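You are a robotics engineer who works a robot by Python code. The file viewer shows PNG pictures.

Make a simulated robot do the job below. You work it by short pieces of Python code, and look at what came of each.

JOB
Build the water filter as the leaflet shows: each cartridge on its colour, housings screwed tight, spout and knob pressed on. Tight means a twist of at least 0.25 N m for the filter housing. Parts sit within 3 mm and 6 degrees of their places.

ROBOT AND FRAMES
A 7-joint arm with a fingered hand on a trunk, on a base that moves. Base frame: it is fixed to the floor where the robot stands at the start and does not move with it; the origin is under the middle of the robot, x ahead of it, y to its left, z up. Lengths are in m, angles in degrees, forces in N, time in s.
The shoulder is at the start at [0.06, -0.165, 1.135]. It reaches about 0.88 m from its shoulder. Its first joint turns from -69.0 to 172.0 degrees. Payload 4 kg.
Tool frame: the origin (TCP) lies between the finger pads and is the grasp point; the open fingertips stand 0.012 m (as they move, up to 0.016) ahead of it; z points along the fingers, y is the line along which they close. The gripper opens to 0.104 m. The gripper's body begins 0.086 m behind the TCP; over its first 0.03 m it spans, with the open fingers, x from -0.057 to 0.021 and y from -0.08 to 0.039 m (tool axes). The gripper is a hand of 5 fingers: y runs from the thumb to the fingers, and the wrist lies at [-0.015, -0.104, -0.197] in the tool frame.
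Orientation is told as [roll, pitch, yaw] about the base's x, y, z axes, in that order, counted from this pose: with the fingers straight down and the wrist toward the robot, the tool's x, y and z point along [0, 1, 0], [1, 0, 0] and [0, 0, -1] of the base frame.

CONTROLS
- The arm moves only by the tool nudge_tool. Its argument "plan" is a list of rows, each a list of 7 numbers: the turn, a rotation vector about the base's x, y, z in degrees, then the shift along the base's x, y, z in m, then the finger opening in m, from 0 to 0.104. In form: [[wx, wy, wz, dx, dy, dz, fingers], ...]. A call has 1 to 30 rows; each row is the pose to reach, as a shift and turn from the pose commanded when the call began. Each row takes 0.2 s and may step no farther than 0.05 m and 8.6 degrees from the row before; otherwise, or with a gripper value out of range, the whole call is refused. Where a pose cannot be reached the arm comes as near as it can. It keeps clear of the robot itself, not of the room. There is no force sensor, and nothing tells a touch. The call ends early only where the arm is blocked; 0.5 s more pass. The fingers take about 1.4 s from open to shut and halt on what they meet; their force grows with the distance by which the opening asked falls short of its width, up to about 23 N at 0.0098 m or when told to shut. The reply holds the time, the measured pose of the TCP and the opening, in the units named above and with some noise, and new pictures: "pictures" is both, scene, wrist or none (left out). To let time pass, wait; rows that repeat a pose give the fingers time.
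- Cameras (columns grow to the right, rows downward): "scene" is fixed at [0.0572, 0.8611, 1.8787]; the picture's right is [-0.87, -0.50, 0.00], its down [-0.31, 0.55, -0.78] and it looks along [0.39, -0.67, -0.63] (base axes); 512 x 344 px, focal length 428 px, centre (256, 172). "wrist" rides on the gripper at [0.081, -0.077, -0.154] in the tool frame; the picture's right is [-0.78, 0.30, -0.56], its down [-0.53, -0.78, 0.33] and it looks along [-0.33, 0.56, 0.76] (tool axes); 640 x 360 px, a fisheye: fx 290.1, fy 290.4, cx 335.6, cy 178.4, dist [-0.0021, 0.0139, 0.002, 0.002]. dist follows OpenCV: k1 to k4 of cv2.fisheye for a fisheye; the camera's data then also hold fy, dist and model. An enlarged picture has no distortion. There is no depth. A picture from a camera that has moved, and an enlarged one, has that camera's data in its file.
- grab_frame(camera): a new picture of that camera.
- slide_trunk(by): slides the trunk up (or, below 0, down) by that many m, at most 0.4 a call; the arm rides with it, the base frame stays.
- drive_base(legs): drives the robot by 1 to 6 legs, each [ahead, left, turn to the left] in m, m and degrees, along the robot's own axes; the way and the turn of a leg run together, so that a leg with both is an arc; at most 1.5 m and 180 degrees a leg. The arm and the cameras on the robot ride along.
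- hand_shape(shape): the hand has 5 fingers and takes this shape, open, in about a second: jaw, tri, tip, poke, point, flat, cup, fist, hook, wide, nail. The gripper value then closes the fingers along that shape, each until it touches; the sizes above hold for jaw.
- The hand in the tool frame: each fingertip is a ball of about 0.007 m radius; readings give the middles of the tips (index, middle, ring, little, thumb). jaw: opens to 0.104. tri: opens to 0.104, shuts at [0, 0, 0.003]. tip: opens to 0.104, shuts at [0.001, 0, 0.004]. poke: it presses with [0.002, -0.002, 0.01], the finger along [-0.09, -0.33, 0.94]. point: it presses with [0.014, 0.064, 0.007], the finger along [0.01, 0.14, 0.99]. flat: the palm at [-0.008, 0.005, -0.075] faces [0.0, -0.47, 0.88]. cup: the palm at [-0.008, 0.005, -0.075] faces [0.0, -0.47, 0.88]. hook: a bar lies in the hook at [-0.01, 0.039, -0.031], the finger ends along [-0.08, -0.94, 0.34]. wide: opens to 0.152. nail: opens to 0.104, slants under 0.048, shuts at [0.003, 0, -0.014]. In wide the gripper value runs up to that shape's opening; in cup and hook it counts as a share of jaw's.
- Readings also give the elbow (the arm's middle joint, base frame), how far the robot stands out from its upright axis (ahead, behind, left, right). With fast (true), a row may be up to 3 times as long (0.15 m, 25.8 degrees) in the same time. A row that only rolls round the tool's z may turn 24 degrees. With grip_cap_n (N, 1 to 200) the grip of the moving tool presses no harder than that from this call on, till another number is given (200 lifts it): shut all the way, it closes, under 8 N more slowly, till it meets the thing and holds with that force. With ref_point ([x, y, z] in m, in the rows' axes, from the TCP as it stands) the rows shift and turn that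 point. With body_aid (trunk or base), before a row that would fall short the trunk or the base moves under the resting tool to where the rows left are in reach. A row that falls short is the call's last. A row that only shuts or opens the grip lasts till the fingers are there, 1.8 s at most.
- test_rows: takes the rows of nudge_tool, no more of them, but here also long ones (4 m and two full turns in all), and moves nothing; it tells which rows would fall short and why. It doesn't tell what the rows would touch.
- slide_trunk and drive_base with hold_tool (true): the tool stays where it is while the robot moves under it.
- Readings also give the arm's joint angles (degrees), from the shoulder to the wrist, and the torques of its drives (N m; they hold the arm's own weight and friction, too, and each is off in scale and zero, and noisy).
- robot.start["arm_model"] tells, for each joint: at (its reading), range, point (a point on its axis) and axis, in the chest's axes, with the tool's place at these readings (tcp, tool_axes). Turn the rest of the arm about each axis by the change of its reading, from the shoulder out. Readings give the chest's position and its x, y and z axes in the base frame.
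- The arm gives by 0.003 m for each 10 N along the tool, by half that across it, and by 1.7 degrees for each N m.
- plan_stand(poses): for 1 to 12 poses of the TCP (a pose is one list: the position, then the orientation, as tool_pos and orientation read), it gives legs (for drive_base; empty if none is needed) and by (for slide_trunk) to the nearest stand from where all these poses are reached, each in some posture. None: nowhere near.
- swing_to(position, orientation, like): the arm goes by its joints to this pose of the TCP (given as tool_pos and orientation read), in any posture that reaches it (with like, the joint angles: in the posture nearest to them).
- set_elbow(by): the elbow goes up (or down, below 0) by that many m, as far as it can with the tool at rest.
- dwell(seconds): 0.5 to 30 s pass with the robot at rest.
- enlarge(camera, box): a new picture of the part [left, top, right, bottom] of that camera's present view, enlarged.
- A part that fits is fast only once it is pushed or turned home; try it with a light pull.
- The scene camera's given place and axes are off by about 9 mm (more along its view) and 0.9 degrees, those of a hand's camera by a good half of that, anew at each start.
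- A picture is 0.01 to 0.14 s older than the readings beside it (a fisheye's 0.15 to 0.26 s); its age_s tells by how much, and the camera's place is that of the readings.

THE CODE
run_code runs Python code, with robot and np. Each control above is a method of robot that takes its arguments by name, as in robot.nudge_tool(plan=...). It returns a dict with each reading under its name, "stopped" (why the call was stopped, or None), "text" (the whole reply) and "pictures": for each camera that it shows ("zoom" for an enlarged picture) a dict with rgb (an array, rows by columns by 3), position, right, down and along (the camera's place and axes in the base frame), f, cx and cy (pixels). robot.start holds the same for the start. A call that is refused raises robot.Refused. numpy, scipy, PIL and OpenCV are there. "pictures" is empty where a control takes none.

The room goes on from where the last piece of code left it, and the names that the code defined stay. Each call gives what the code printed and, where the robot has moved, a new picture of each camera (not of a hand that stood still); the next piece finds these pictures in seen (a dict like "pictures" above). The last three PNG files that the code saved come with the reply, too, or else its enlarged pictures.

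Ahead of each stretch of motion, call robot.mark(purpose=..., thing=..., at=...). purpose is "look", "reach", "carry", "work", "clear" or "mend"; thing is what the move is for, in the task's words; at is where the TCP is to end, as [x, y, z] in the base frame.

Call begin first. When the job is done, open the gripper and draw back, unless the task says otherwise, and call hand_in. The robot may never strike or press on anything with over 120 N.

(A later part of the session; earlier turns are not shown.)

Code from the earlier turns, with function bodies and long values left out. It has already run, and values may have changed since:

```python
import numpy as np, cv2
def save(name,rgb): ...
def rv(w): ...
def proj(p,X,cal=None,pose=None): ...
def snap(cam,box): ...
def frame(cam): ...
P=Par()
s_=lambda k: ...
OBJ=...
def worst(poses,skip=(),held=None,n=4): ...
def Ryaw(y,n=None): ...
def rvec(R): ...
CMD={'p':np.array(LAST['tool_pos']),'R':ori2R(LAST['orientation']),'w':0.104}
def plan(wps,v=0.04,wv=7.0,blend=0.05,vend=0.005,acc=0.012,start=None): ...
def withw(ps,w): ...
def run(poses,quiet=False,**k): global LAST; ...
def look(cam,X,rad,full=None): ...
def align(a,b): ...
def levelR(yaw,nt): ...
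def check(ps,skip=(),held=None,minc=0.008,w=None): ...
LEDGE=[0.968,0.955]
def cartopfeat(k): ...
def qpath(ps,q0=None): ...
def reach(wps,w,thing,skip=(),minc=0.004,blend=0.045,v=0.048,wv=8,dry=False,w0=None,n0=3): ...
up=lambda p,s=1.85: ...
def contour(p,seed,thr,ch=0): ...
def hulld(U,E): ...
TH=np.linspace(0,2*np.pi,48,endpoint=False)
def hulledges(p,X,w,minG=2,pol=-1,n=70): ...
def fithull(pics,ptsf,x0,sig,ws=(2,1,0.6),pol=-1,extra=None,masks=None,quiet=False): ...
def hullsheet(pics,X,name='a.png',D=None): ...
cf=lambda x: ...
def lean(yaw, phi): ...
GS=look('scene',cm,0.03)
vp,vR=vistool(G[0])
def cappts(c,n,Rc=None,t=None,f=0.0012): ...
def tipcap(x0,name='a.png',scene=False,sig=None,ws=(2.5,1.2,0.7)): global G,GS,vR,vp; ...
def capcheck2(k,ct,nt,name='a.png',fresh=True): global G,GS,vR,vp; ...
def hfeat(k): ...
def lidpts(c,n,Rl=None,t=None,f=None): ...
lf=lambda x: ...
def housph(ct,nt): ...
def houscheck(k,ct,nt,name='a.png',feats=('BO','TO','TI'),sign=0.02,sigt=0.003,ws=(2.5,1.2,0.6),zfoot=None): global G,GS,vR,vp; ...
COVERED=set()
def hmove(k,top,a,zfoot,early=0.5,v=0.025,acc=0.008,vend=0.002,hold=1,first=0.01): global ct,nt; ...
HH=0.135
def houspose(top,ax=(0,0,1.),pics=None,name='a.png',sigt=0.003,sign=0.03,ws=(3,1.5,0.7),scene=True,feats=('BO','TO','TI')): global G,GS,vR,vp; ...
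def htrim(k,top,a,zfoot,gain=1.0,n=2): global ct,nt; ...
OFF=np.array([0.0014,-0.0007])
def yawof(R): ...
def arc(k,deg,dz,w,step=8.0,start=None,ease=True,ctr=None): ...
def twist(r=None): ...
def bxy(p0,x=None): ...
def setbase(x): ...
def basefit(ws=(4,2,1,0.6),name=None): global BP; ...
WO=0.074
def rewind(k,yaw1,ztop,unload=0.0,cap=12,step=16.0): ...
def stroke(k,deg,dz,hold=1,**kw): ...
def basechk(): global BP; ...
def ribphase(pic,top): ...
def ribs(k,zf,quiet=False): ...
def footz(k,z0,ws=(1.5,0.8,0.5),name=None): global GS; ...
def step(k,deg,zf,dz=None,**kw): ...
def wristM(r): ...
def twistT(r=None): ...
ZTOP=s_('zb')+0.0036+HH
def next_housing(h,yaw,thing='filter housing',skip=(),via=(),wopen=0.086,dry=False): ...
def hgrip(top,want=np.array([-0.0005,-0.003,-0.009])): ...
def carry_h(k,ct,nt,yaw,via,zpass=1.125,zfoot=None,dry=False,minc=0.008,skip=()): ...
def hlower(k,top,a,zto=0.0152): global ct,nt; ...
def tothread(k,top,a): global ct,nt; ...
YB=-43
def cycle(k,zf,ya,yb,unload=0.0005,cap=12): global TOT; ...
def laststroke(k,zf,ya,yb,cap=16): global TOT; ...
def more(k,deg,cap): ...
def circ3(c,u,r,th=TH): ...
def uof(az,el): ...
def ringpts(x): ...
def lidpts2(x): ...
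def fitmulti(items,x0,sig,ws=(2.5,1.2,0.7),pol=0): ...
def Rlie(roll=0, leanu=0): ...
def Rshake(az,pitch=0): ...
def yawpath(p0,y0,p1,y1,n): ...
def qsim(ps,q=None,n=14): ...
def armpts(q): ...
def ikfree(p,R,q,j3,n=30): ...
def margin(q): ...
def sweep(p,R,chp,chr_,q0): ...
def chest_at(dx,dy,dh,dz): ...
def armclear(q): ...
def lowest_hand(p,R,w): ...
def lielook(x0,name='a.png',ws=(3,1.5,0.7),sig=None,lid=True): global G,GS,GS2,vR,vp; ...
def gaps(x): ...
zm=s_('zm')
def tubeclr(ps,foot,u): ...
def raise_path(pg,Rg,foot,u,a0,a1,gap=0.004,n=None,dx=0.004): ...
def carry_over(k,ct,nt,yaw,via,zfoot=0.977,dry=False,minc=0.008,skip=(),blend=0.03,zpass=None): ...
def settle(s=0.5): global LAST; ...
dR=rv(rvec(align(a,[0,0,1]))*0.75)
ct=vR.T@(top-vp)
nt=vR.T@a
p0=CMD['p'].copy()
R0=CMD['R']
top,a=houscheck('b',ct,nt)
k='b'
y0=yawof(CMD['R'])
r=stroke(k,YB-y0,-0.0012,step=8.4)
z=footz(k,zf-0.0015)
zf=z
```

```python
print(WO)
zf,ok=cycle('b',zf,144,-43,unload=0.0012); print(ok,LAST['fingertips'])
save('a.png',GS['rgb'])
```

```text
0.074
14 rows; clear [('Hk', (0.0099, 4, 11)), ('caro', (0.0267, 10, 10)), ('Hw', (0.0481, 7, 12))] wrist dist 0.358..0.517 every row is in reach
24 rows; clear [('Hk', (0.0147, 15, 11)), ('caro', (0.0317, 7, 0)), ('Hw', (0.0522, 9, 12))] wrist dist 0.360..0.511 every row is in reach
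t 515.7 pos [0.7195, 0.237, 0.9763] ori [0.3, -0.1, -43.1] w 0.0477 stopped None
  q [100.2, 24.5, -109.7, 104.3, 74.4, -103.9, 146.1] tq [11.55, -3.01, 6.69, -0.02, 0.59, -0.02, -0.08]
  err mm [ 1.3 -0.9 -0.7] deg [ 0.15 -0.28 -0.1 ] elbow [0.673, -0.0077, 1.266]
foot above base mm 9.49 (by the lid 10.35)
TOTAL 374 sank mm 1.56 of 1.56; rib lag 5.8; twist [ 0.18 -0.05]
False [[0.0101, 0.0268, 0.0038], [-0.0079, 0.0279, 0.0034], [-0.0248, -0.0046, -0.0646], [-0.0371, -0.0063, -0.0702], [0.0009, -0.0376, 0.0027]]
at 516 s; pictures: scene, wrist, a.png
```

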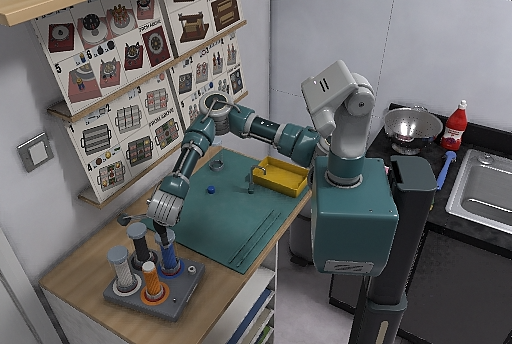

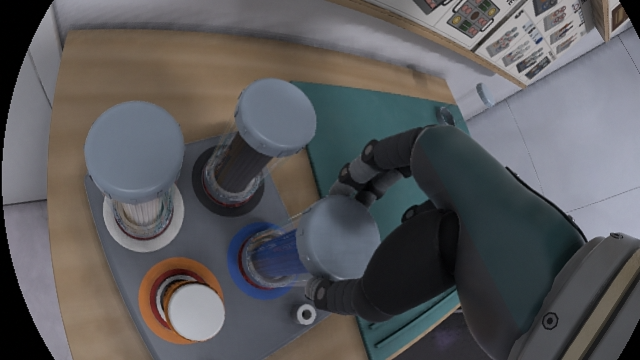

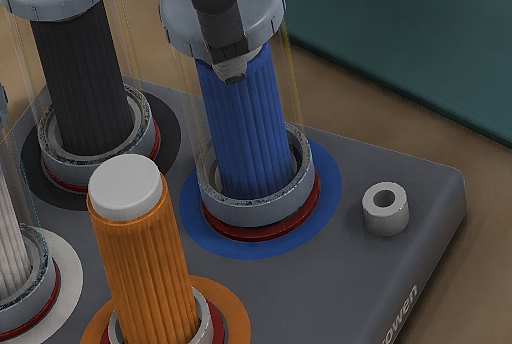

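```python
for i in range(3):
    z0=zf; zf,ok=cycle('b',zf,144,-43,unload=0.0); print(ok,LAST['fingertips'][0],LAST['fingertips'][4])
    if abs(z0-zf-0.00156)>0.0004 or twistT()[1]>0.2: print('CHECK'); break
save('a.png',GS['rgb'])
```

```text
13 rows; clear [('Hk', (0.0094, 3, 11)), ('caro', (0.0261, 9, 10)), ('Hw', (0.0476, 6, 12))] wrist dist 0.357..0.517 every row is in reach
24 rows; clear [('Hk', (0.0144, 15, 11)), ('caro', (0.0312, 7, 0)), ('Hw', (0.0518, 9, 12))] wrist dist 0.360..0.511 every row is in reach
t 527.5 pos [0.7206, 0.2365, 0.9755] ori [0.0, -0.3, -43.1] w 0.0472 stopped None
  q [100.8, 24.2, -110.8, 104.1, 74.9, -103.1, 146.1] tq [12.04, -2.52, 6.86, -0.07, 0.49, -0.14, -0.11]
  err mm [ 2.4 -1.4  0.1] deg [-0.2  -0.22 -0.1 ] elbow [0.6702, -0.0014, 1.2711]
foot above base mm 7.93 (by the lid 8.84)
TOTAL 561 sank mm 1.56 of 1.56; rib lag 1.5; twist [ 0.13 -0.09]
True [0.0089, 0.0281, 0.0043] [0.001, -0.0379, 0.0029]
13 rows; clear [('Hk', (0.0091, 3, 11)), ('caro', (0.0256, 9, 10)), ('Hw', (0.0472, 6, 12))] wrist dist 0.357..0.516 every row is in reach
24 rows; clear [('Hk', (0.0142, 15, 11)), ('caro', (0.0308, 7, 0)), ('Hw', (0.0514, 9, 12))] wrist dist 0.361..0.511 every row is in reach
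t 538.9 pos [0.7201, 0.2368, 0.974] ori [0.2, -0.2, -43.2] w 0.0482 stopped None
  q [98.9, 24.6, -109.1, 104.0, 73.4, -104.2, 146.0] tq [11.4, -0.72, 5.97, -0.01, 0.72, -0.65, -0.15]
  err mm [ 1.9 -1.1  0.2] deg [ 0.01 -0.28 -0.2 ] elbow [0.6769, -0.007, 1.2661]
foot above base mm 6.46 (by the lid 7.29)
TOTAL 748 sank mm 1.47 of 1.56; rib lag 1.5; twist [ 0.15 -0.14]
True [0.0088, 0.028, 0.0041] [0.0014, -0.037, 0.0029]
13 rows; clear [('Hk', (0.0089, 3, 11)), ('caro', (0.0252, 9, 10)), ('Hw', (0.0469, 6, 12))] wrist dist 0.357..0.516 every row is in reach
24 rows; clear [('Hk', (0.0137, 15, 12)), ('caro', (0.0305, 7, 0)), ('Hw', (0.051, 9, 13))] wrist dist 0.360..0.511 every row is in reach
t 549.9 pos [0.7192, 0.2366, 0.9728] ori [0.4, -0.3, -43.2] w 0.0468 stopped None
  q [100.1, 24.3, -110.4, 104.3, 74.1, -103.3, 146.6] tq [12.0, -1.64, 6.09, -0.07, 0.79, -0.27, -0.13]
  err mm [ 1.  -1.3  0.4] deg [ 0.09 -0.49 -0.2 ] elbow [0.672, -0.0014, 1.2669]
foot above base mm 4.91 (by the lid 5.72)
TOTAL 935 sank mm 1.55 of 1.56; rib lag 1.0; twist [ 0.18 -0.11]
True [0.0089, 0.0276, 0.0042] [0.0005, -0.0371, 0.0025]
at 550 s; pictures: scene, wrist, a.png
```

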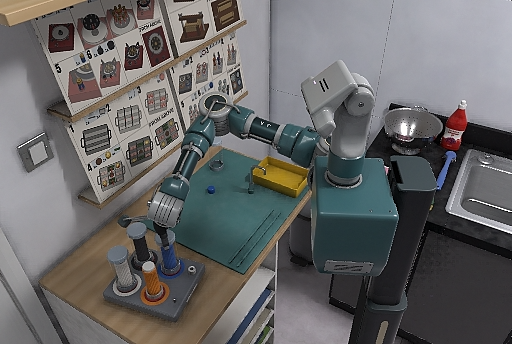

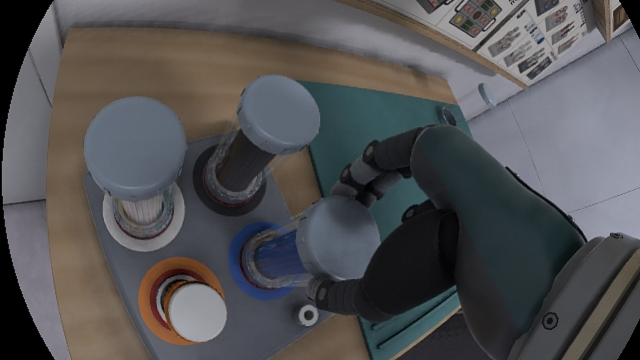

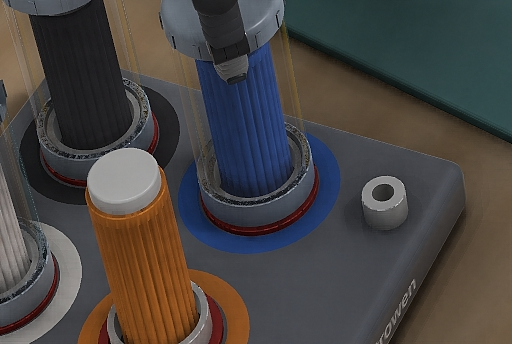

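```python
zf=laststroke('b',zf,144,-43,cap=18)
```

```text
13 rows; clear [('Hk', (0.0088, 3, 11)), ('caro', (0.0249, 9, 10)), ('Hw', (0.0465, 6, 12))] wrist dist 0.358..0.516 every row is in reach
28 rows; clear [('Hk', (0.0129, 15, 12)), ('caro', (0.0302, 7, 0)), ('Hw', (0.0505, 10, 13))] wrist dist 0.361..0.512 every row is in reach
t 562.3 pos [0.7199, 0.2384, 0.9716] ori [0.3, -0.5, -41.6] w 0.044 stopped None
  q [98.6, 24.7, -108.9, 104.6, 72.0, -104.2, 145.1] tq [11.76, -0.52, 5.75, -0.64, 1.32, -0.67, 0.32]
  err mm [1.7 0.5 0.7] deg [-0.11 -0.57  1.4 ] elbow [0.6742, -0.0075, 1.2594]
[[0.0097, 0.0271, 0.004], [-0.0073, 0.0289, 0.0045], [-0.025, -0.0038, -0.0666], [-0.038, -0.0048, -0.0703], [-0.0058, -0.0368, 0.002]]
foot above base mm 3.62 (by the lid 4.43)
TOTAL 1122 rib lag 15.1 twist [0.83 0.46]
base shift mm [ 0.06 -0.21] turn deg -0.06 res 0.25
at 562 s; pictures: scene, wrist, a.png
```

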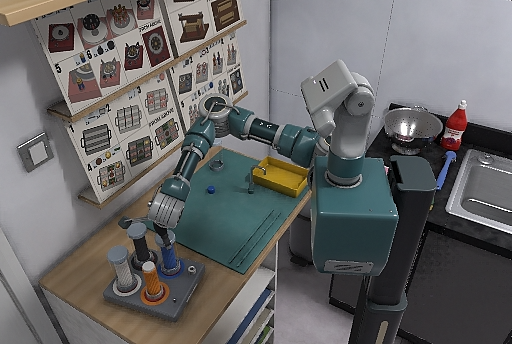

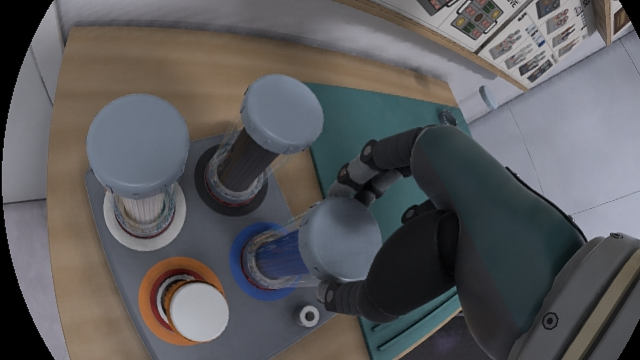

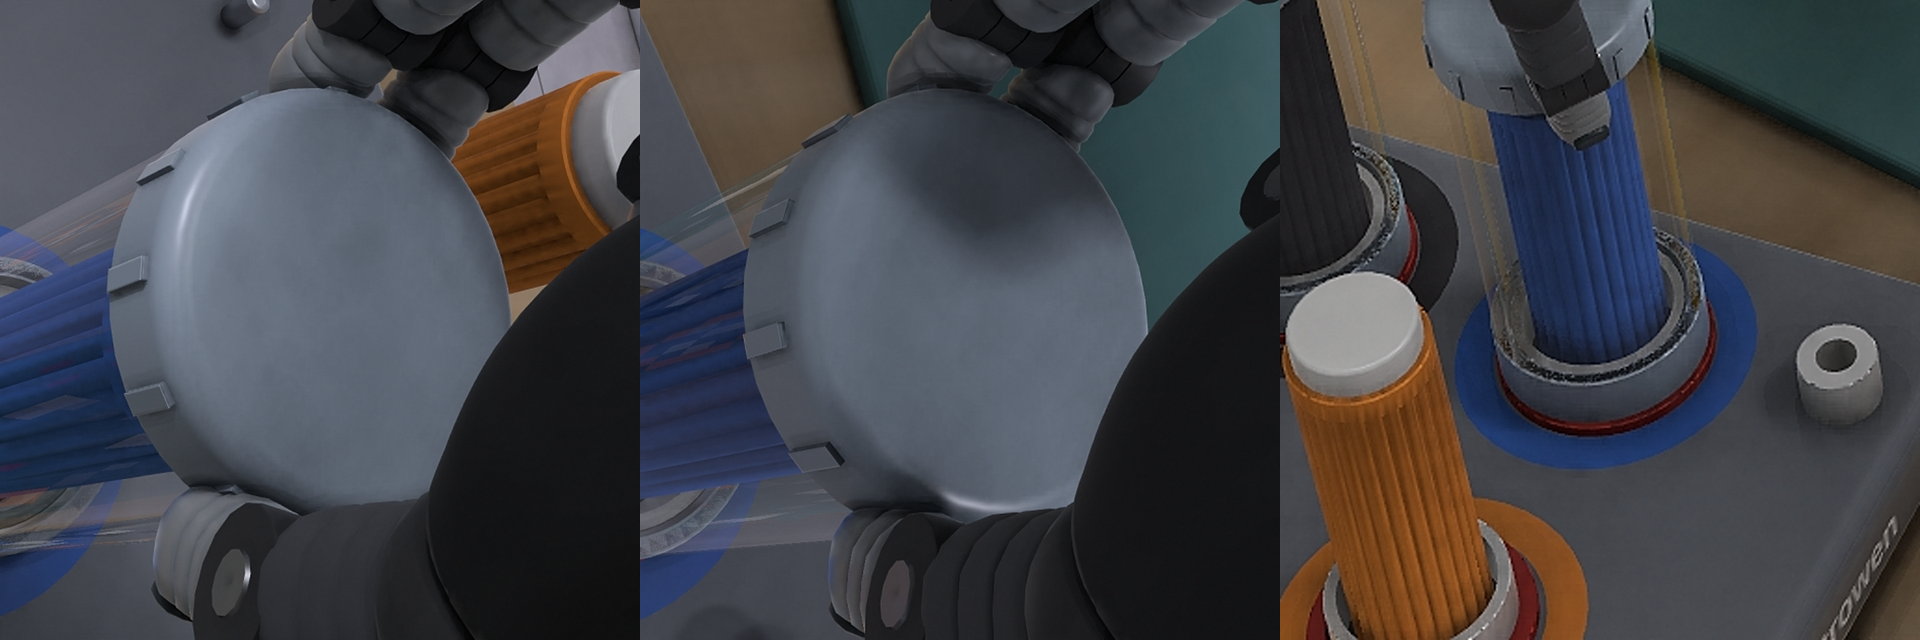

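```python
OBJ['Hb']=[*P['Sb'],0.0295,ZTOP]; OBJ.pop('carb'); OBJ.pop('colb')
for yaw in(-25,-10,0):
    try: print(yaw); next_housing('h3',yaw,skip=['Hb','h3'],wopen=0.08,dry=True)
    except AssertionError as e: print('X',e)
```

```text
-25
[  84.   25. -116.   83.   53. -105.   53.    0.] [111.  92. -98. 118.  79. -52. 145.   0.]
19 rows; clear [('ledge', (0.0116, 18, 14)), ('Hk', (0.0282, 0, 0)), ('caro', (0.0422, 0, 20))] wrist dist 0.372..0.521 every row is in reach
-10
[  84.   25. -115.   81.   54. -105.   32.    0.] [111.  94. -98. 120.  78. -43. 145.   0.]
19 rows; clear [('ledge', (0.0045, 15, 14)), ('Hk', (0.0282, 0, 0)), ('caro', (0.0422, 0, 20))] wrist dist 0.365..0.530 every row is in reach
0
[  84.   25. -115.   78.   54. -105.   14.    0.] [111.  95. -98. 121.  84. -40. 145.   0.]
19 rows; clear [('ledge', (0.002, 15, 14)), ('Hk', (0.0282, 0, 0)), ('caro', (0.0422, 0, 20))] wrist dist 0.361..0.539 every row is in reach
X too close
at 562 s; pictures: scene, wrist
```

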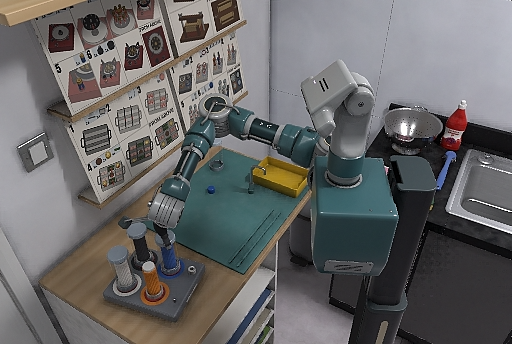

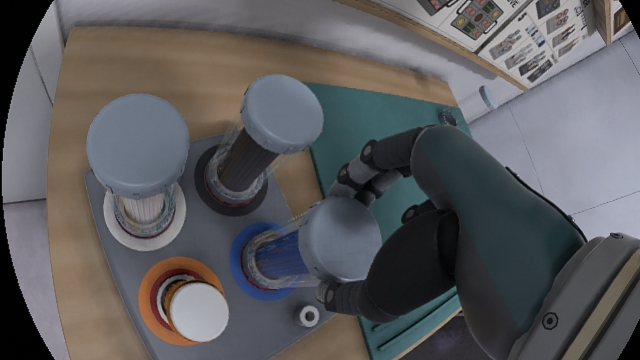

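```python
for yaw in(-32,-38,-43):
    try: print(yaw); next_housing('h3',yaw,skip=['Hb','h3'],wopen=0.08,dry=True)
    except AssertionError as e: print('X',e)
full=frame('scene'); p=look('scene',[0.9,-0.28,0.93],0.09,full)
X=np.array([[LEDGE[0],y,LEDGE[1]] for y in np.linspace(-0.45,0.0,30)]); X2=np.array([[P['h3'][0]+0.0284*np.cos(t),P['h3'][1]+0.0284*np.sin(t),z] for t in TH for z in(zm,zm+HH)])
im=cv2.resize(p['rgb'],None,fx=2,fy=2,interpolation=cv2.INTER_CUBIC)
for u_ in proj(p,np.vstack([X,X2])): cv2.circle(im,tuple(int(round(2*v+0.5)) for v in u_),1,(0,255,0),-1)
save('a.png',im)
```

```text
-32
[  84.   25. -116.   83.   53. -105.   61.    0.] [111.  91. -98. 118.  79. -56. 145.   0.]
19 rows; clear [('ledge', (0.0151, 18, 4)), ('Hk', (0.0282, 0, 0)), ('caro', (0.0422, 0, 20))] wrist dist 0.375..0.520 every row is in reach
-38
[  84.   25. -116.   83.   53. -105.   67.    0.] [111.  89. -98. 117.  79. -60. 145.   0.]
19 rows; clear [('ledge', (0.017, 18, 4)), ('Hk', (0.0282, 0, 0)), ('caro', (0.0422, 0, 20))] wrist dist 0.379..0.521 every row is in reach
-43
[  84.   25. -116.   83.   53. -105.   72.    0.] [111.  88. -98. 116.  79. -64. 145.   0.]
19 rows; clear [('ledge', (0.0189, 15, 4)), ('Hk', (0.0282, 0, 0)), ('caro', (0.0422, 0, 20))] wrist dist 0.381..0.522 every row is in reach
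at 562 s; pictures: scene, wrist, a.png
```

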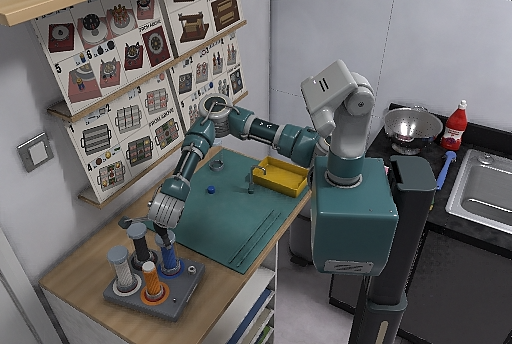

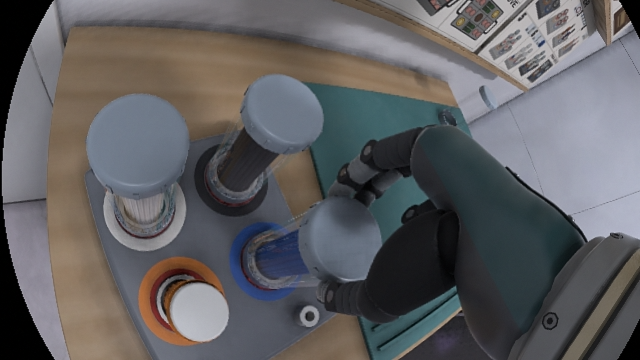

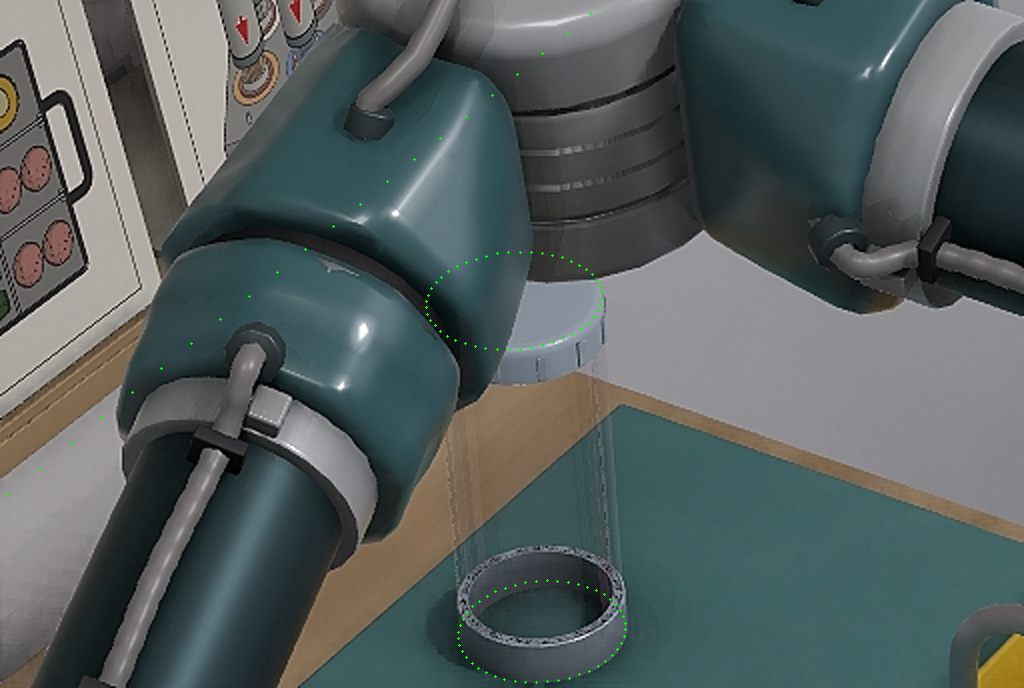

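```python
r=next_housing('h3',-41,skip=['Hb','h3'],wopen=0.082); print(r['fingertips']); settle()
top,a=houspose(np.r_[P['h3'][:2],zm+HH],sign=0.003,ws=(4,2,0.7))
```

```text
[  84.   25. -116.   83.   53. -105.   70.    0.] [111.  89. -98. 117.  79. -62. 145.   0.]
19 rows; clear [('ledge', (0.0176, 18, 4)), ('Hk', (0.0282, 0, 0)), ('caro', (0.0422, 0, 20))] wrist dist 0.380..0.521 every row is in reach
t 568.8 pos [0.901, -0.2819, 0.939] ori [0.0, -0.1, -41.2] w 0.0829 stopped None
  q [106.8, 86.7, -121.9, 84.3, 54.7, -61.8, 77.4] tq [6.78, -7.45, 7.55, -0.61, -0.85, 0.15, -0.02]
  err mm [ 1.2 -0.4  0.2] deg [-0.07 -0.08 -0.2 ] elbow [0.5122, -0.318, 1.2216]
[[0.0097, 0.048, 0.0046], [-0.0091, 0.0484, 0.0042], [-0.0252, -0.007, -0.0551], [-0.0364, -0.0085, -0.0607], [-0.0004, -0.0485, 0.0031]]
t 569.3 pos [0.901, -0.282, 0.939] ori [0.0, -0.1, -41.2] w 0.0829 stopped None
  q [106.8, 86.7, -121.9, 84.3, 54.7, -61.8, 77.4] tq [6.27, -8.22, 7.47, -0.91, -0.79, 0.21, -0.03]
[('wO', 30, 0.06), ('wO', 27, 0.02), ('wI', 60, 0.01), ('sO', 24, np.float64(0.51)), ('sO', 29, np.float64(0.42)), ('sI', 57, np.float64(0.51))] {'hf': ([0.8967, -0.2814, 0.8126], [0.0, 0.1, 0.2]), 'hfn': ([0.0018, -0.0013], [3.2, 2.9])}
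top [ 0.8969 -0.2818  0.9476] tilt deg [ 0.06 -0.19] sd [0.1 0.1 0.1 1.2 1. ] | top in tool [-0.5 -1.2 -7.6] axis [-0.0021  0.0053 -1.    ] true-cmd [-1.7 -0.7  1.2]
at 569 s; pictures: scene, wrist, a.png
```

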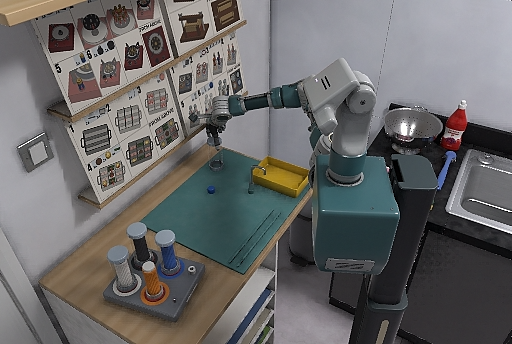

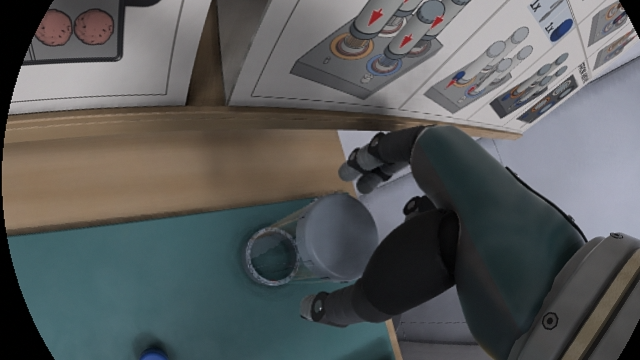

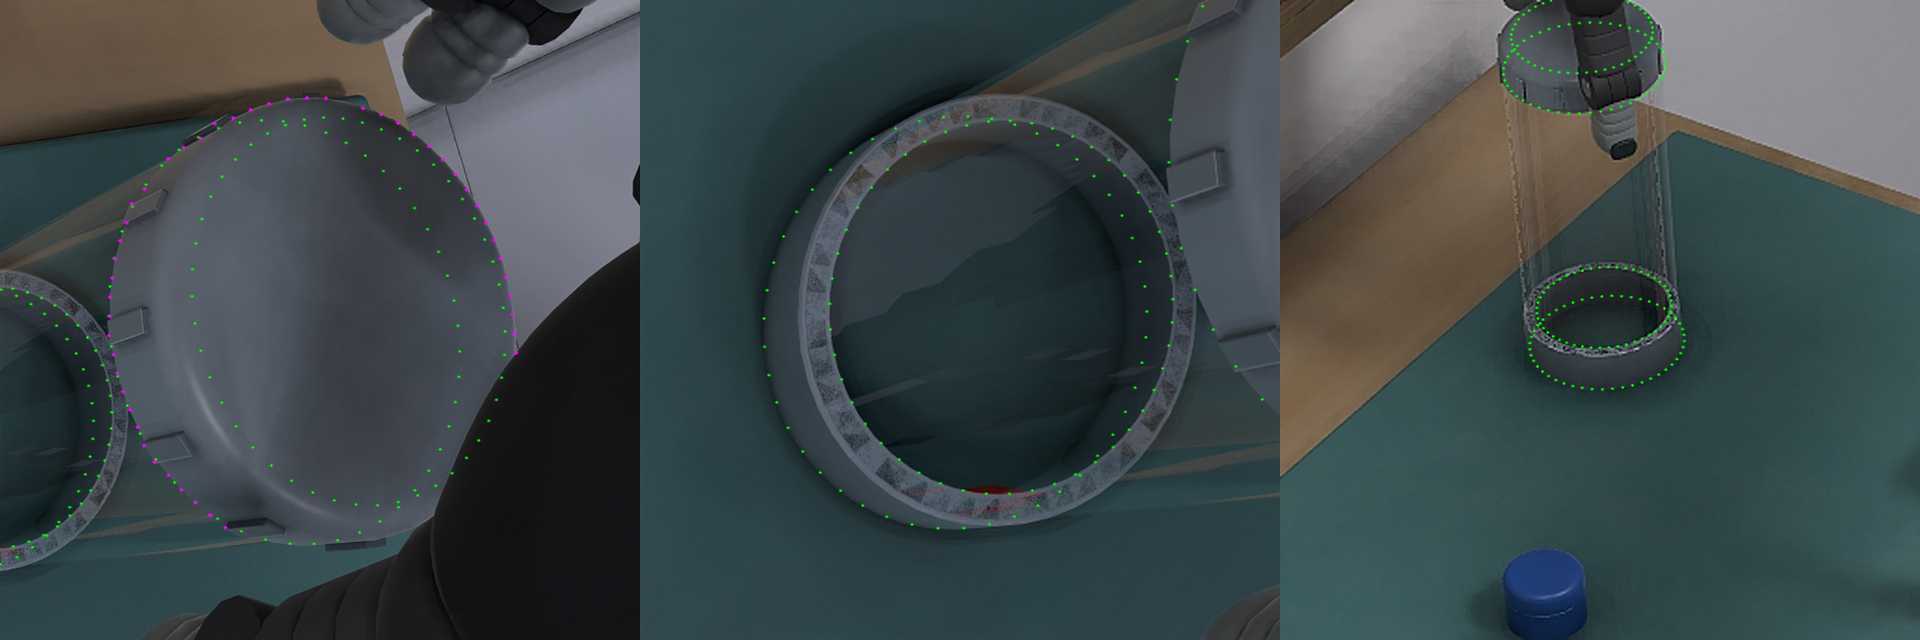

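```python
r=hgrip(top)
top,a=houspose(top,sign=0.02); ct=vR.T@(top-vp); nt=vR.T@a
L1=snap('wrist',[410,0,590,130]); L2=snap('wrist',[500,30,640,140])
save('b.png',np.hstack([cv2.resize(p['rgb'],(int(p['rgb'].shape[1]*640/p['rgb'].shape[0]),640)) for p in(L1,L2)]))
```

```text
trim mm [ 1.3149 -1.163  -1.4371]
t 572.1 pos [0.9026, -0.2831, 0.9383] ori [0.0, -0.1, -41.2] w 0.049 stopped None
  q [106.5, 86.4, -122.0, 83.7, 54.9, -61.4, 77.4] tq [6.68, -7.25, 7.61, -0.61, -0.83, 0.18, -0.07]
  err mm [ 1.5 -0.4  0.9] deg [-0.07 -0.08 -0.2 ] elbow [0.5125, -0.3146, 1.223]
[[0.0087, 0.0285, 0.0046], [-0.0092, 0.0305, 0.0035], [-0.0253, -0.0067, -0.0581], [-0.0358, -0.0082, -0.0637], [-0.0001, -0.0362, 0.0028]]
[('wO', 30, 0.03), ('wO', 30, 0.04), ('wI', 60, 0.04), ('sO', 26, np.float64(0.35)), ('sO', 30, np.float64(0.07)), ('sI', 59, np.float64(0.18))] {'hf': ([0.898, -0.2806, 0.8122], [0.0, 0.1, 0.2]), 'hfn': ([0.0031, -0.0057], [3.2, 2.9])}
top [ 0.8987 -0.2819  0.9473] tilt deg [ 0.31 -0.58] sd [0.2 0.1 0.1 1.4 1.1] | top in tool [-0.9 -2.8 -9.6] axis [-0.0032  0.0127 -0.9999] true-cmd [ 0.3 -0.4  0.2]
at 572 s; pictures: scene, wrist, a.png, b.png
```

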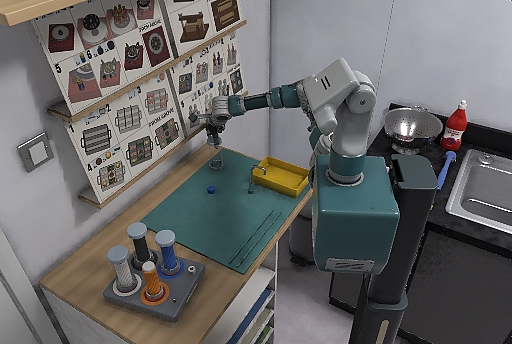

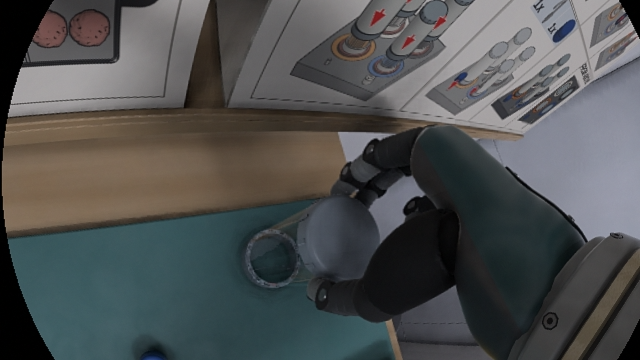

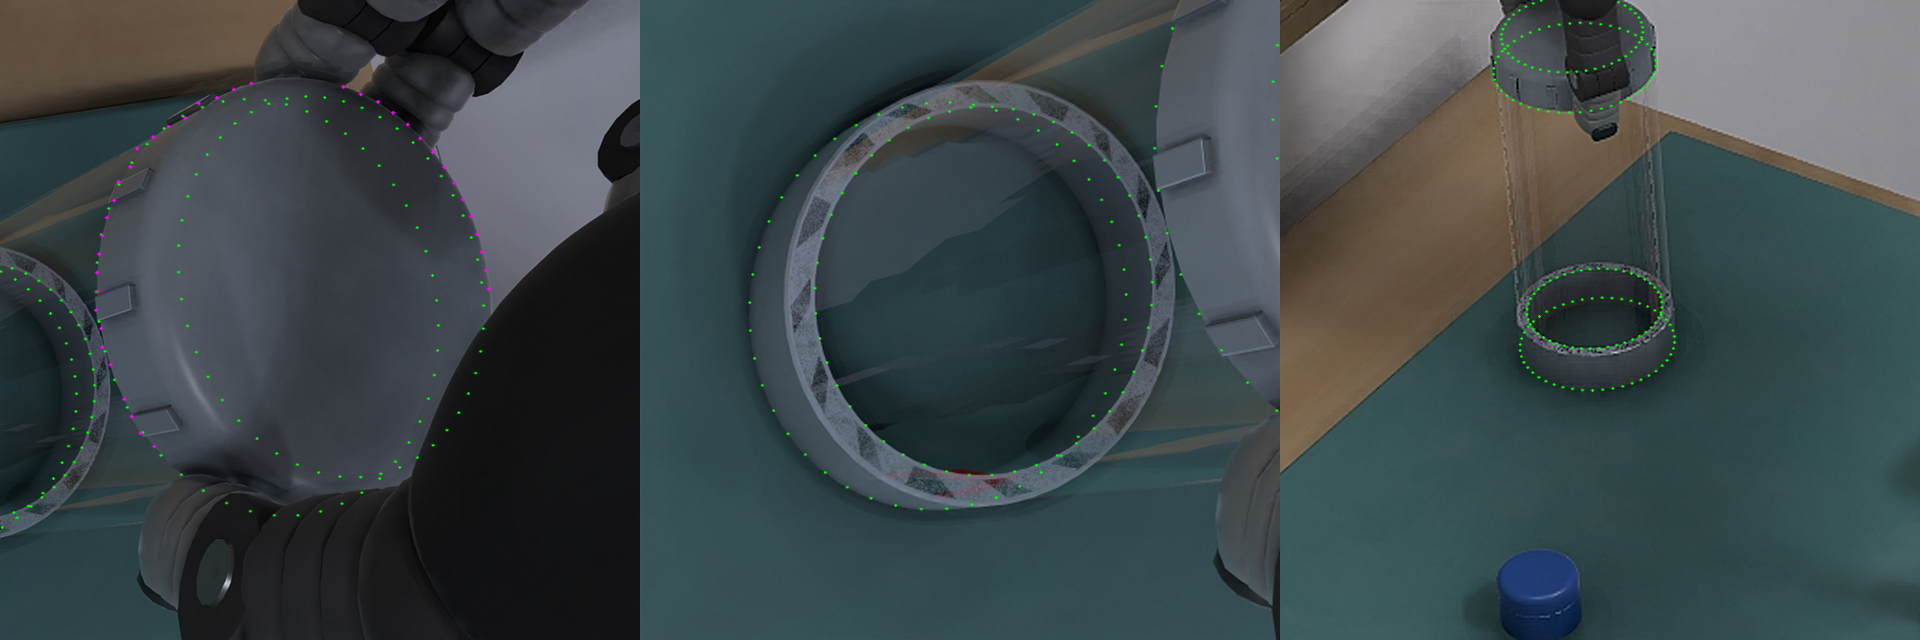

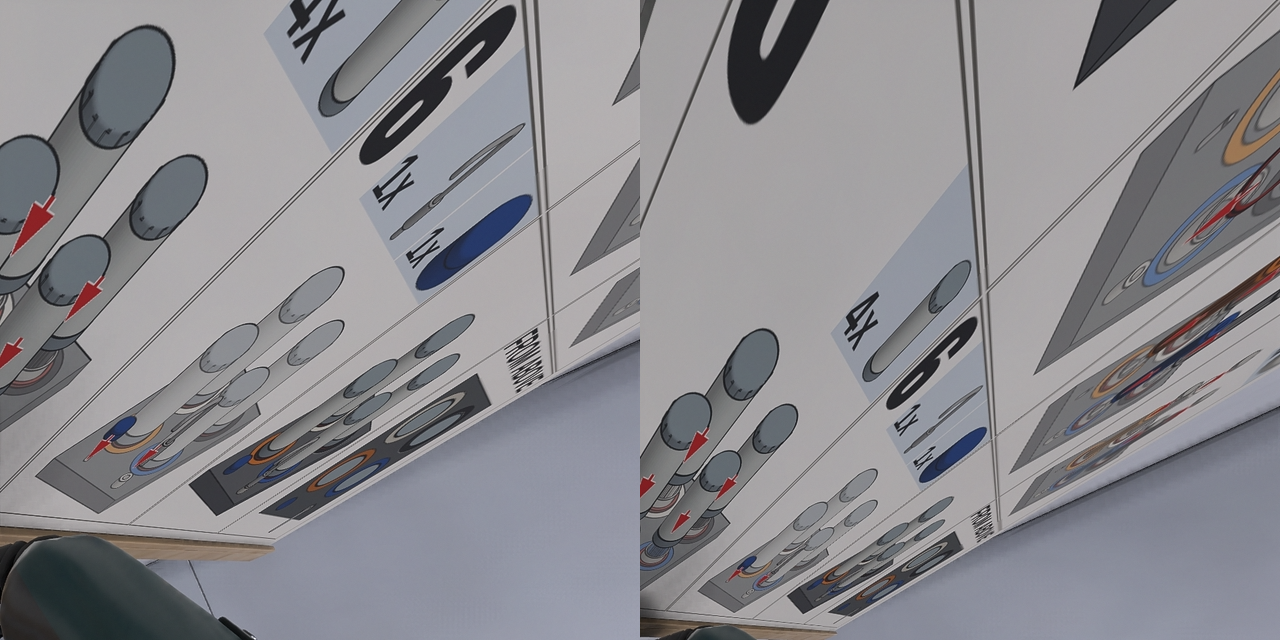

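```python
OBJ.pop('h3',None); p0=CMD['p'].copy()
via=[(p0+[-0.006,0,0.05],CMD['R']),(np.r_[0.83,-0.19,1.07],Ryaw(-12)),(np.r_[0.745,0.03,1.125],Ryaw(62)),(np.r_[0.70,0.25,1.138],Ryaw(128))]
ps=carry_over('o',ct,nt,144,via,dry=True,blend=[0.025,0.06,0.08,0.04,0.012],minc=0.004,zpass=1.13)
for p,R,_ in ps: print(p.round(3),round(yawof(R)),worst([(p,R,0.056)],held=housph(ct,nt),n=1))
```

```text
[  89.   24. -117.   72.   56.  -93.  -66.    0.] [103.  99. -72. 116. 121. -62.  74.   0.]
33 rows; clear [('caro', (0.0054, 32, 74)), ('Hb', (0.0207, 26, 74)), ('ledge', (0.0241, 0, 4))] wrist dist 0.383..0.558 every row is in reach
[ 0.9   -0.283  0.945] -41 [('ledge', (0.0241, 0, 4))]
[ 0.898 -0.283  0.961] -41 [('ledge', (0.0259, 0, 4))]
[ 0.894 -0.279  0.983] -40 [('ledge', (0.0304, 0, 4))]
[ 0.881 -0.263  1.005] -35 [('ledge', (0.0417, 0, 4))]
[ 0.865 -0.239  1.026] -27 [('ledge', (0.0559, 0, 14))]
[ 0.849 -0.216  1.046] -20 [('ledge', (0.0682, 0, 14))]
[ 0.835 -0.193  1.061] -13 [('ledge', (0.0786, 0, 14))]
[ 0.824 -0.171  1.072] -5 [('ledge', (0.0877, 0, 14))]
[ 0.814 -0.149  1.08 ] 2 [('spout', (0.0901, 0, 83))]
[ 0.806 -0.127  1.086] 9 [('spout', (0.0955, 0, 83))]
[ 0.797 -0.105  1.091] 17 [('spout', (0.1049, 0, 83))]
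[ 0.789 -0.083  1.097] 24 [('spout', (0.1173, 0, 83))]
[ 0.78  -0.061  1.102] 31 [('ledge', (0.1289, 0, 45))]
[ 0.772 -0.039  1.108] 39 [('ledge', (0.1346, 0, 45))]
[ 0.764 -0.017  1.113] 46 [('ledge', (0.1407, 0, 45))]
[0.756 0.005 1.117] 53 [('ledge', (0.1473, 0, 45))]
[0.749 0.028 1.121] 61 [('ledge', (0.1542, 0, 45))]
[0.742 0.051 1.124] 68 [('Hb', (0.1371, 0, 77))]
[0.736 0.075 1.127] 75 [('Hb', (0.1143, 0, 77))]
[0.731 0.099 1.129] 83 [('Hb', (0.0915, 0, 78))]
[0.726 0.123 1.131] 90 [('Hb', (0.068, 0, 78))]
[0.721 0.148 1.132] 97 [('Hb', (0.047, 0, 78))]
[0.716 0.172 1.133] 105 [('Hb', (0.0317, 0, 78))]
[0.711 0.197 1.135] 112 [('Hb', (0.0225, 0, 74))]
[0.706 0.222 1.136] 119 [('Hb', (0.0212, 0, 74))]
[0.702 0.247 1.137] 126 [('Hb', (0.0215, 0, 74))]
[0.699 0.272 1.136] 132 [('Hb', (0.0207, 0, 74))]
[0.698 0.297 1.134] 137 [('Hb', (0.0264, 0, 74))]
[0.697 0.319 1.132] 141 [('Hb', (0.0347, 0, 85))]
[0.696 0.333 1.125] 144 [('caro', (0.0281, 0, 74))]
[0.696 0.335 1.113] 144 [('caro', (0.016, 0, 74))]
[0.696 0.335 1.105] 144 [('caro', (0.0083, 0, 74))]
[0.696 0.335 1.102] 144 [('caro', (0.0054, 0, 74))]
at 572 s; pictures: scene, wrist
```

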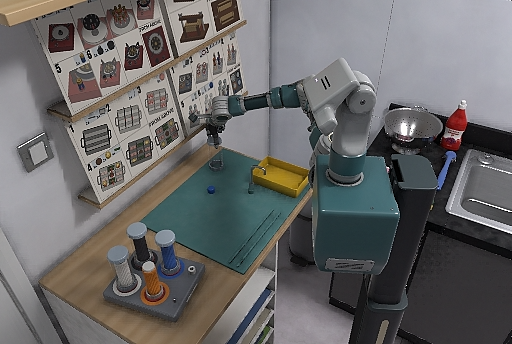

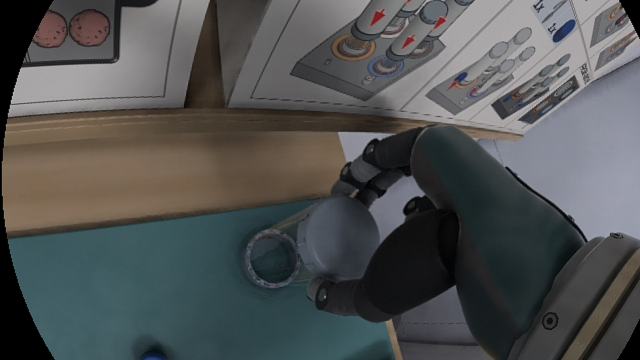

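```python
Rp=levelR(144,nt); pa=np.r_[P['So'],0.977+HH]-Rp@ct-np.r_[OFF,0.0003]
ps=withw(plan(via+[(np.r_[pa[:2],1.13],Rp),(pa,Rp)],blend=[0.025,0.06,0.08,0.04,0.012],v=0.042,wv=8.4,acc=0.0095,vend=0.004),0.0)
print(len(ps)); assert len(ps)<=30
check(ps,held=housph(ct,nt),w=0.056,minc=0.004)
robot.mark(purpose='carry',thing='filter housing',at=list(map(float,np.r_[pa[:2],0.98])))
r=run(ps); print(r['fingertips']); settle()
top,a=houscheck('o',ct,nt,ws=(4,2,0.7),sign=0.04)
```

```text
29
29 rows; clear [('caro', (0.0054, 28, 74)), ('Hb', (0.0212, 21, 74)), ('ledge', (0.0242, 0, 4))] wrist dist 0.383..0.557 every row is in reach
t 578.2 pos [0.6971, 0.3346, 1.1031] ori [0.4, -0.1, 144.1] w 0.0478 stopped None
  q [103.0, 25.3, -97.4, 73.2, 137.1, -80.9, -74.2] tq [15.08, -1.03, 7.63, -2.33, 1.08, 0.2, 0.0]
  err mm [ 1.  -0.3  1. ] deg [-0.   -0.07  0.1 ] elbow [0.6706, -0.0124, 1.2883]
[[0.0092, 0.0283, 0.0041], [-0.0087, 0.0301, 0.0041], [-0.0251, -0.005, -0.0652], [-0.0364, -0.0058, -0.0711], [-0.0001, -0.0362, 0.0028]]
t 578.7 pos [0.697, 0.3346, 1.1033] ori [0.4, -0.1, 144.1] w 0.0478 stopped None
  q [103.0, 25.3, -97.4, 73.2, 137.2, -80.9, -74.2] tq [15.19, -0.38, 7.79, -2.22, 1.16, 0.24, -0.04]
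{'v192': (11, 0.035)}
v192 [ 0.0001 -0.0002 -0.0001 -0.0007 -0.0017  0.001 ] [0.0007 0.0007 0.0003 0.0018 0.0017 0.0007]
[('wO', 30, 0.02), ('wO', 30, 0.12), ('wI', 56, 0.07), ('sO', 29, np.float64(0.17)), ('sO', 30, np.float64(0.15)), ('sI', 56, np.float64(0.27))] {'hf': ([0.6989, 0.3296, 0.977], [0.1, 0.1, 0.1]), 'hfn': ([0.0016, 0.0214], [3.3, 3.2])}
top [0.7006 0.3342 1.112 ] tilt deg [0.8  2.03] sd [0.2 0.1 0.1 1.5 1.1] | top in tool [-1.2 -2.9 -9. ] axis [-0.0281  0.0104 -0.9995] true-cmd [1.4 0.  0.9]
FOOT offset mm [-1.58 -3.7 ] TOP offset [0.31 1.08] foot above base mm 135.04
at 579 s; pictures: scene, wrist, a.png
```

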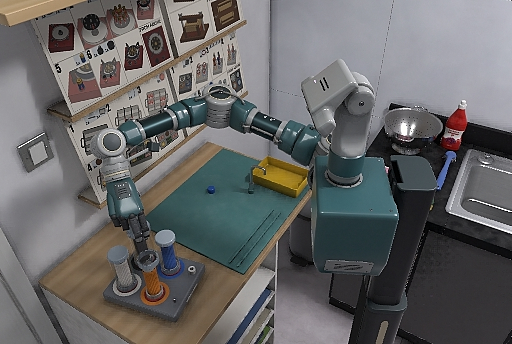

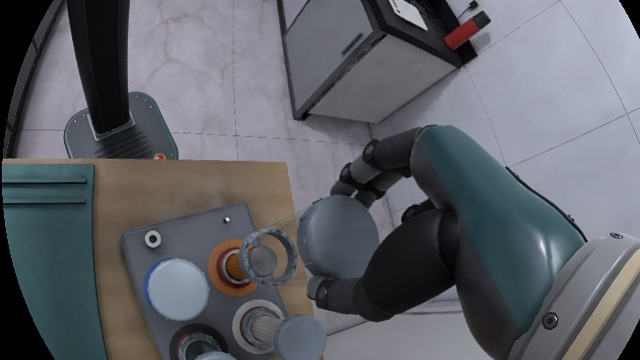

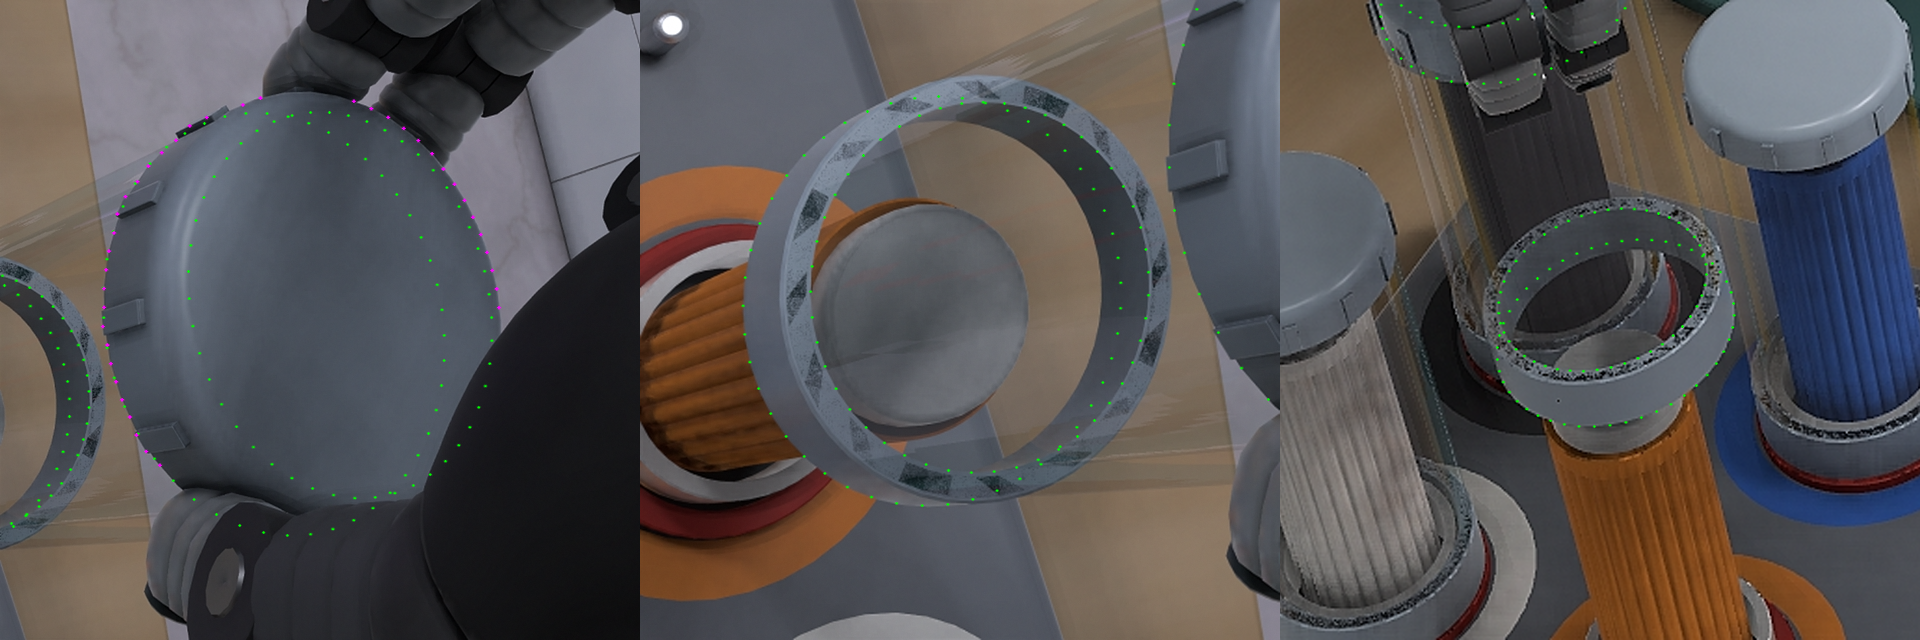

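```python
r=hmove('o',top,a,s_('zb')+0.0212,first=0.010,v=0.022,hold=0); print(r['fingertips']); settle()
top,a=houscheck('o',ct,nt)
```

```text
t 581.2 pos [0.6965, 0.3346, 0.9876] ori [-1.5, -1.0, 143.9] w 0.0477 stopped None
  q [91.6, 27.1, -99.3, 76.1, 130.7, -70.5, -80.2] tq [15.06, -1.05, 7.98, -0.72, 1.08, 0.25, -0.06]
  err mm [ 0.6  0.5 -0.8] deg [ 0.03  0.34 -0.11] elbow [0.6769, -0.0178, 1.2277]
[[0.0073, 0.0279, 0.0043], [-0.0087, 0.0301, 0.0041], [-0.0251, -0.0051, -0.0662], [-0.0364, -0.0058, -0.0711], [0.0012, -0.0359, 0.0028]]
t 581.7 pos [0.6964, 0.3346, 0.9879] ori [-1.5, -1.0, 144.0] w 0.0477 stopped None
  q [91.6, 27.1, -99.3, 76.1, 130.7, -70.5, -80.2] tq [15.21, -0.24, 8.04, -0.33, 1.14, 0.19, -0.03]
{'v193': (5, 0.037)}
v193 [ 0.0002 -0.0005 -0.0005 -0.0019 -0.0011  0.0006] [0.0007 0.0007 0.0004 0.0022 0.0023 0.0011]
[('wO', 25, 0.06), ('wO', 12, 0.16), ('wI', 43, 0.1), ('sO', 29, np.float64(0.07)), ('sO', 12, np.float64(0.25)), ('sI', 45, np.float64(0.16))] {'hf': ([0.7014, 0.3358, 0.8627], [0.1, 0.1, 0.1]), 'hfn': ([0.0041, -0.0036], [3.4, 3.3])}
top [0.7006 0.3336 0.9977] tilt deg [-0.39 -1.03] sd [0.2 0.2 0.1 1.3 1.3] | top in tool [-1. -3. -9.] axis [-0.0057  0.0111 -0.9999] true-cmd [1.7 0.7 0.4]
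FOOT offset mm [1.16 2.86] TOP offset [0.23 0.44] foot above base mm 20.65
at 582 s; pictures: scene, wrist, a.png
```

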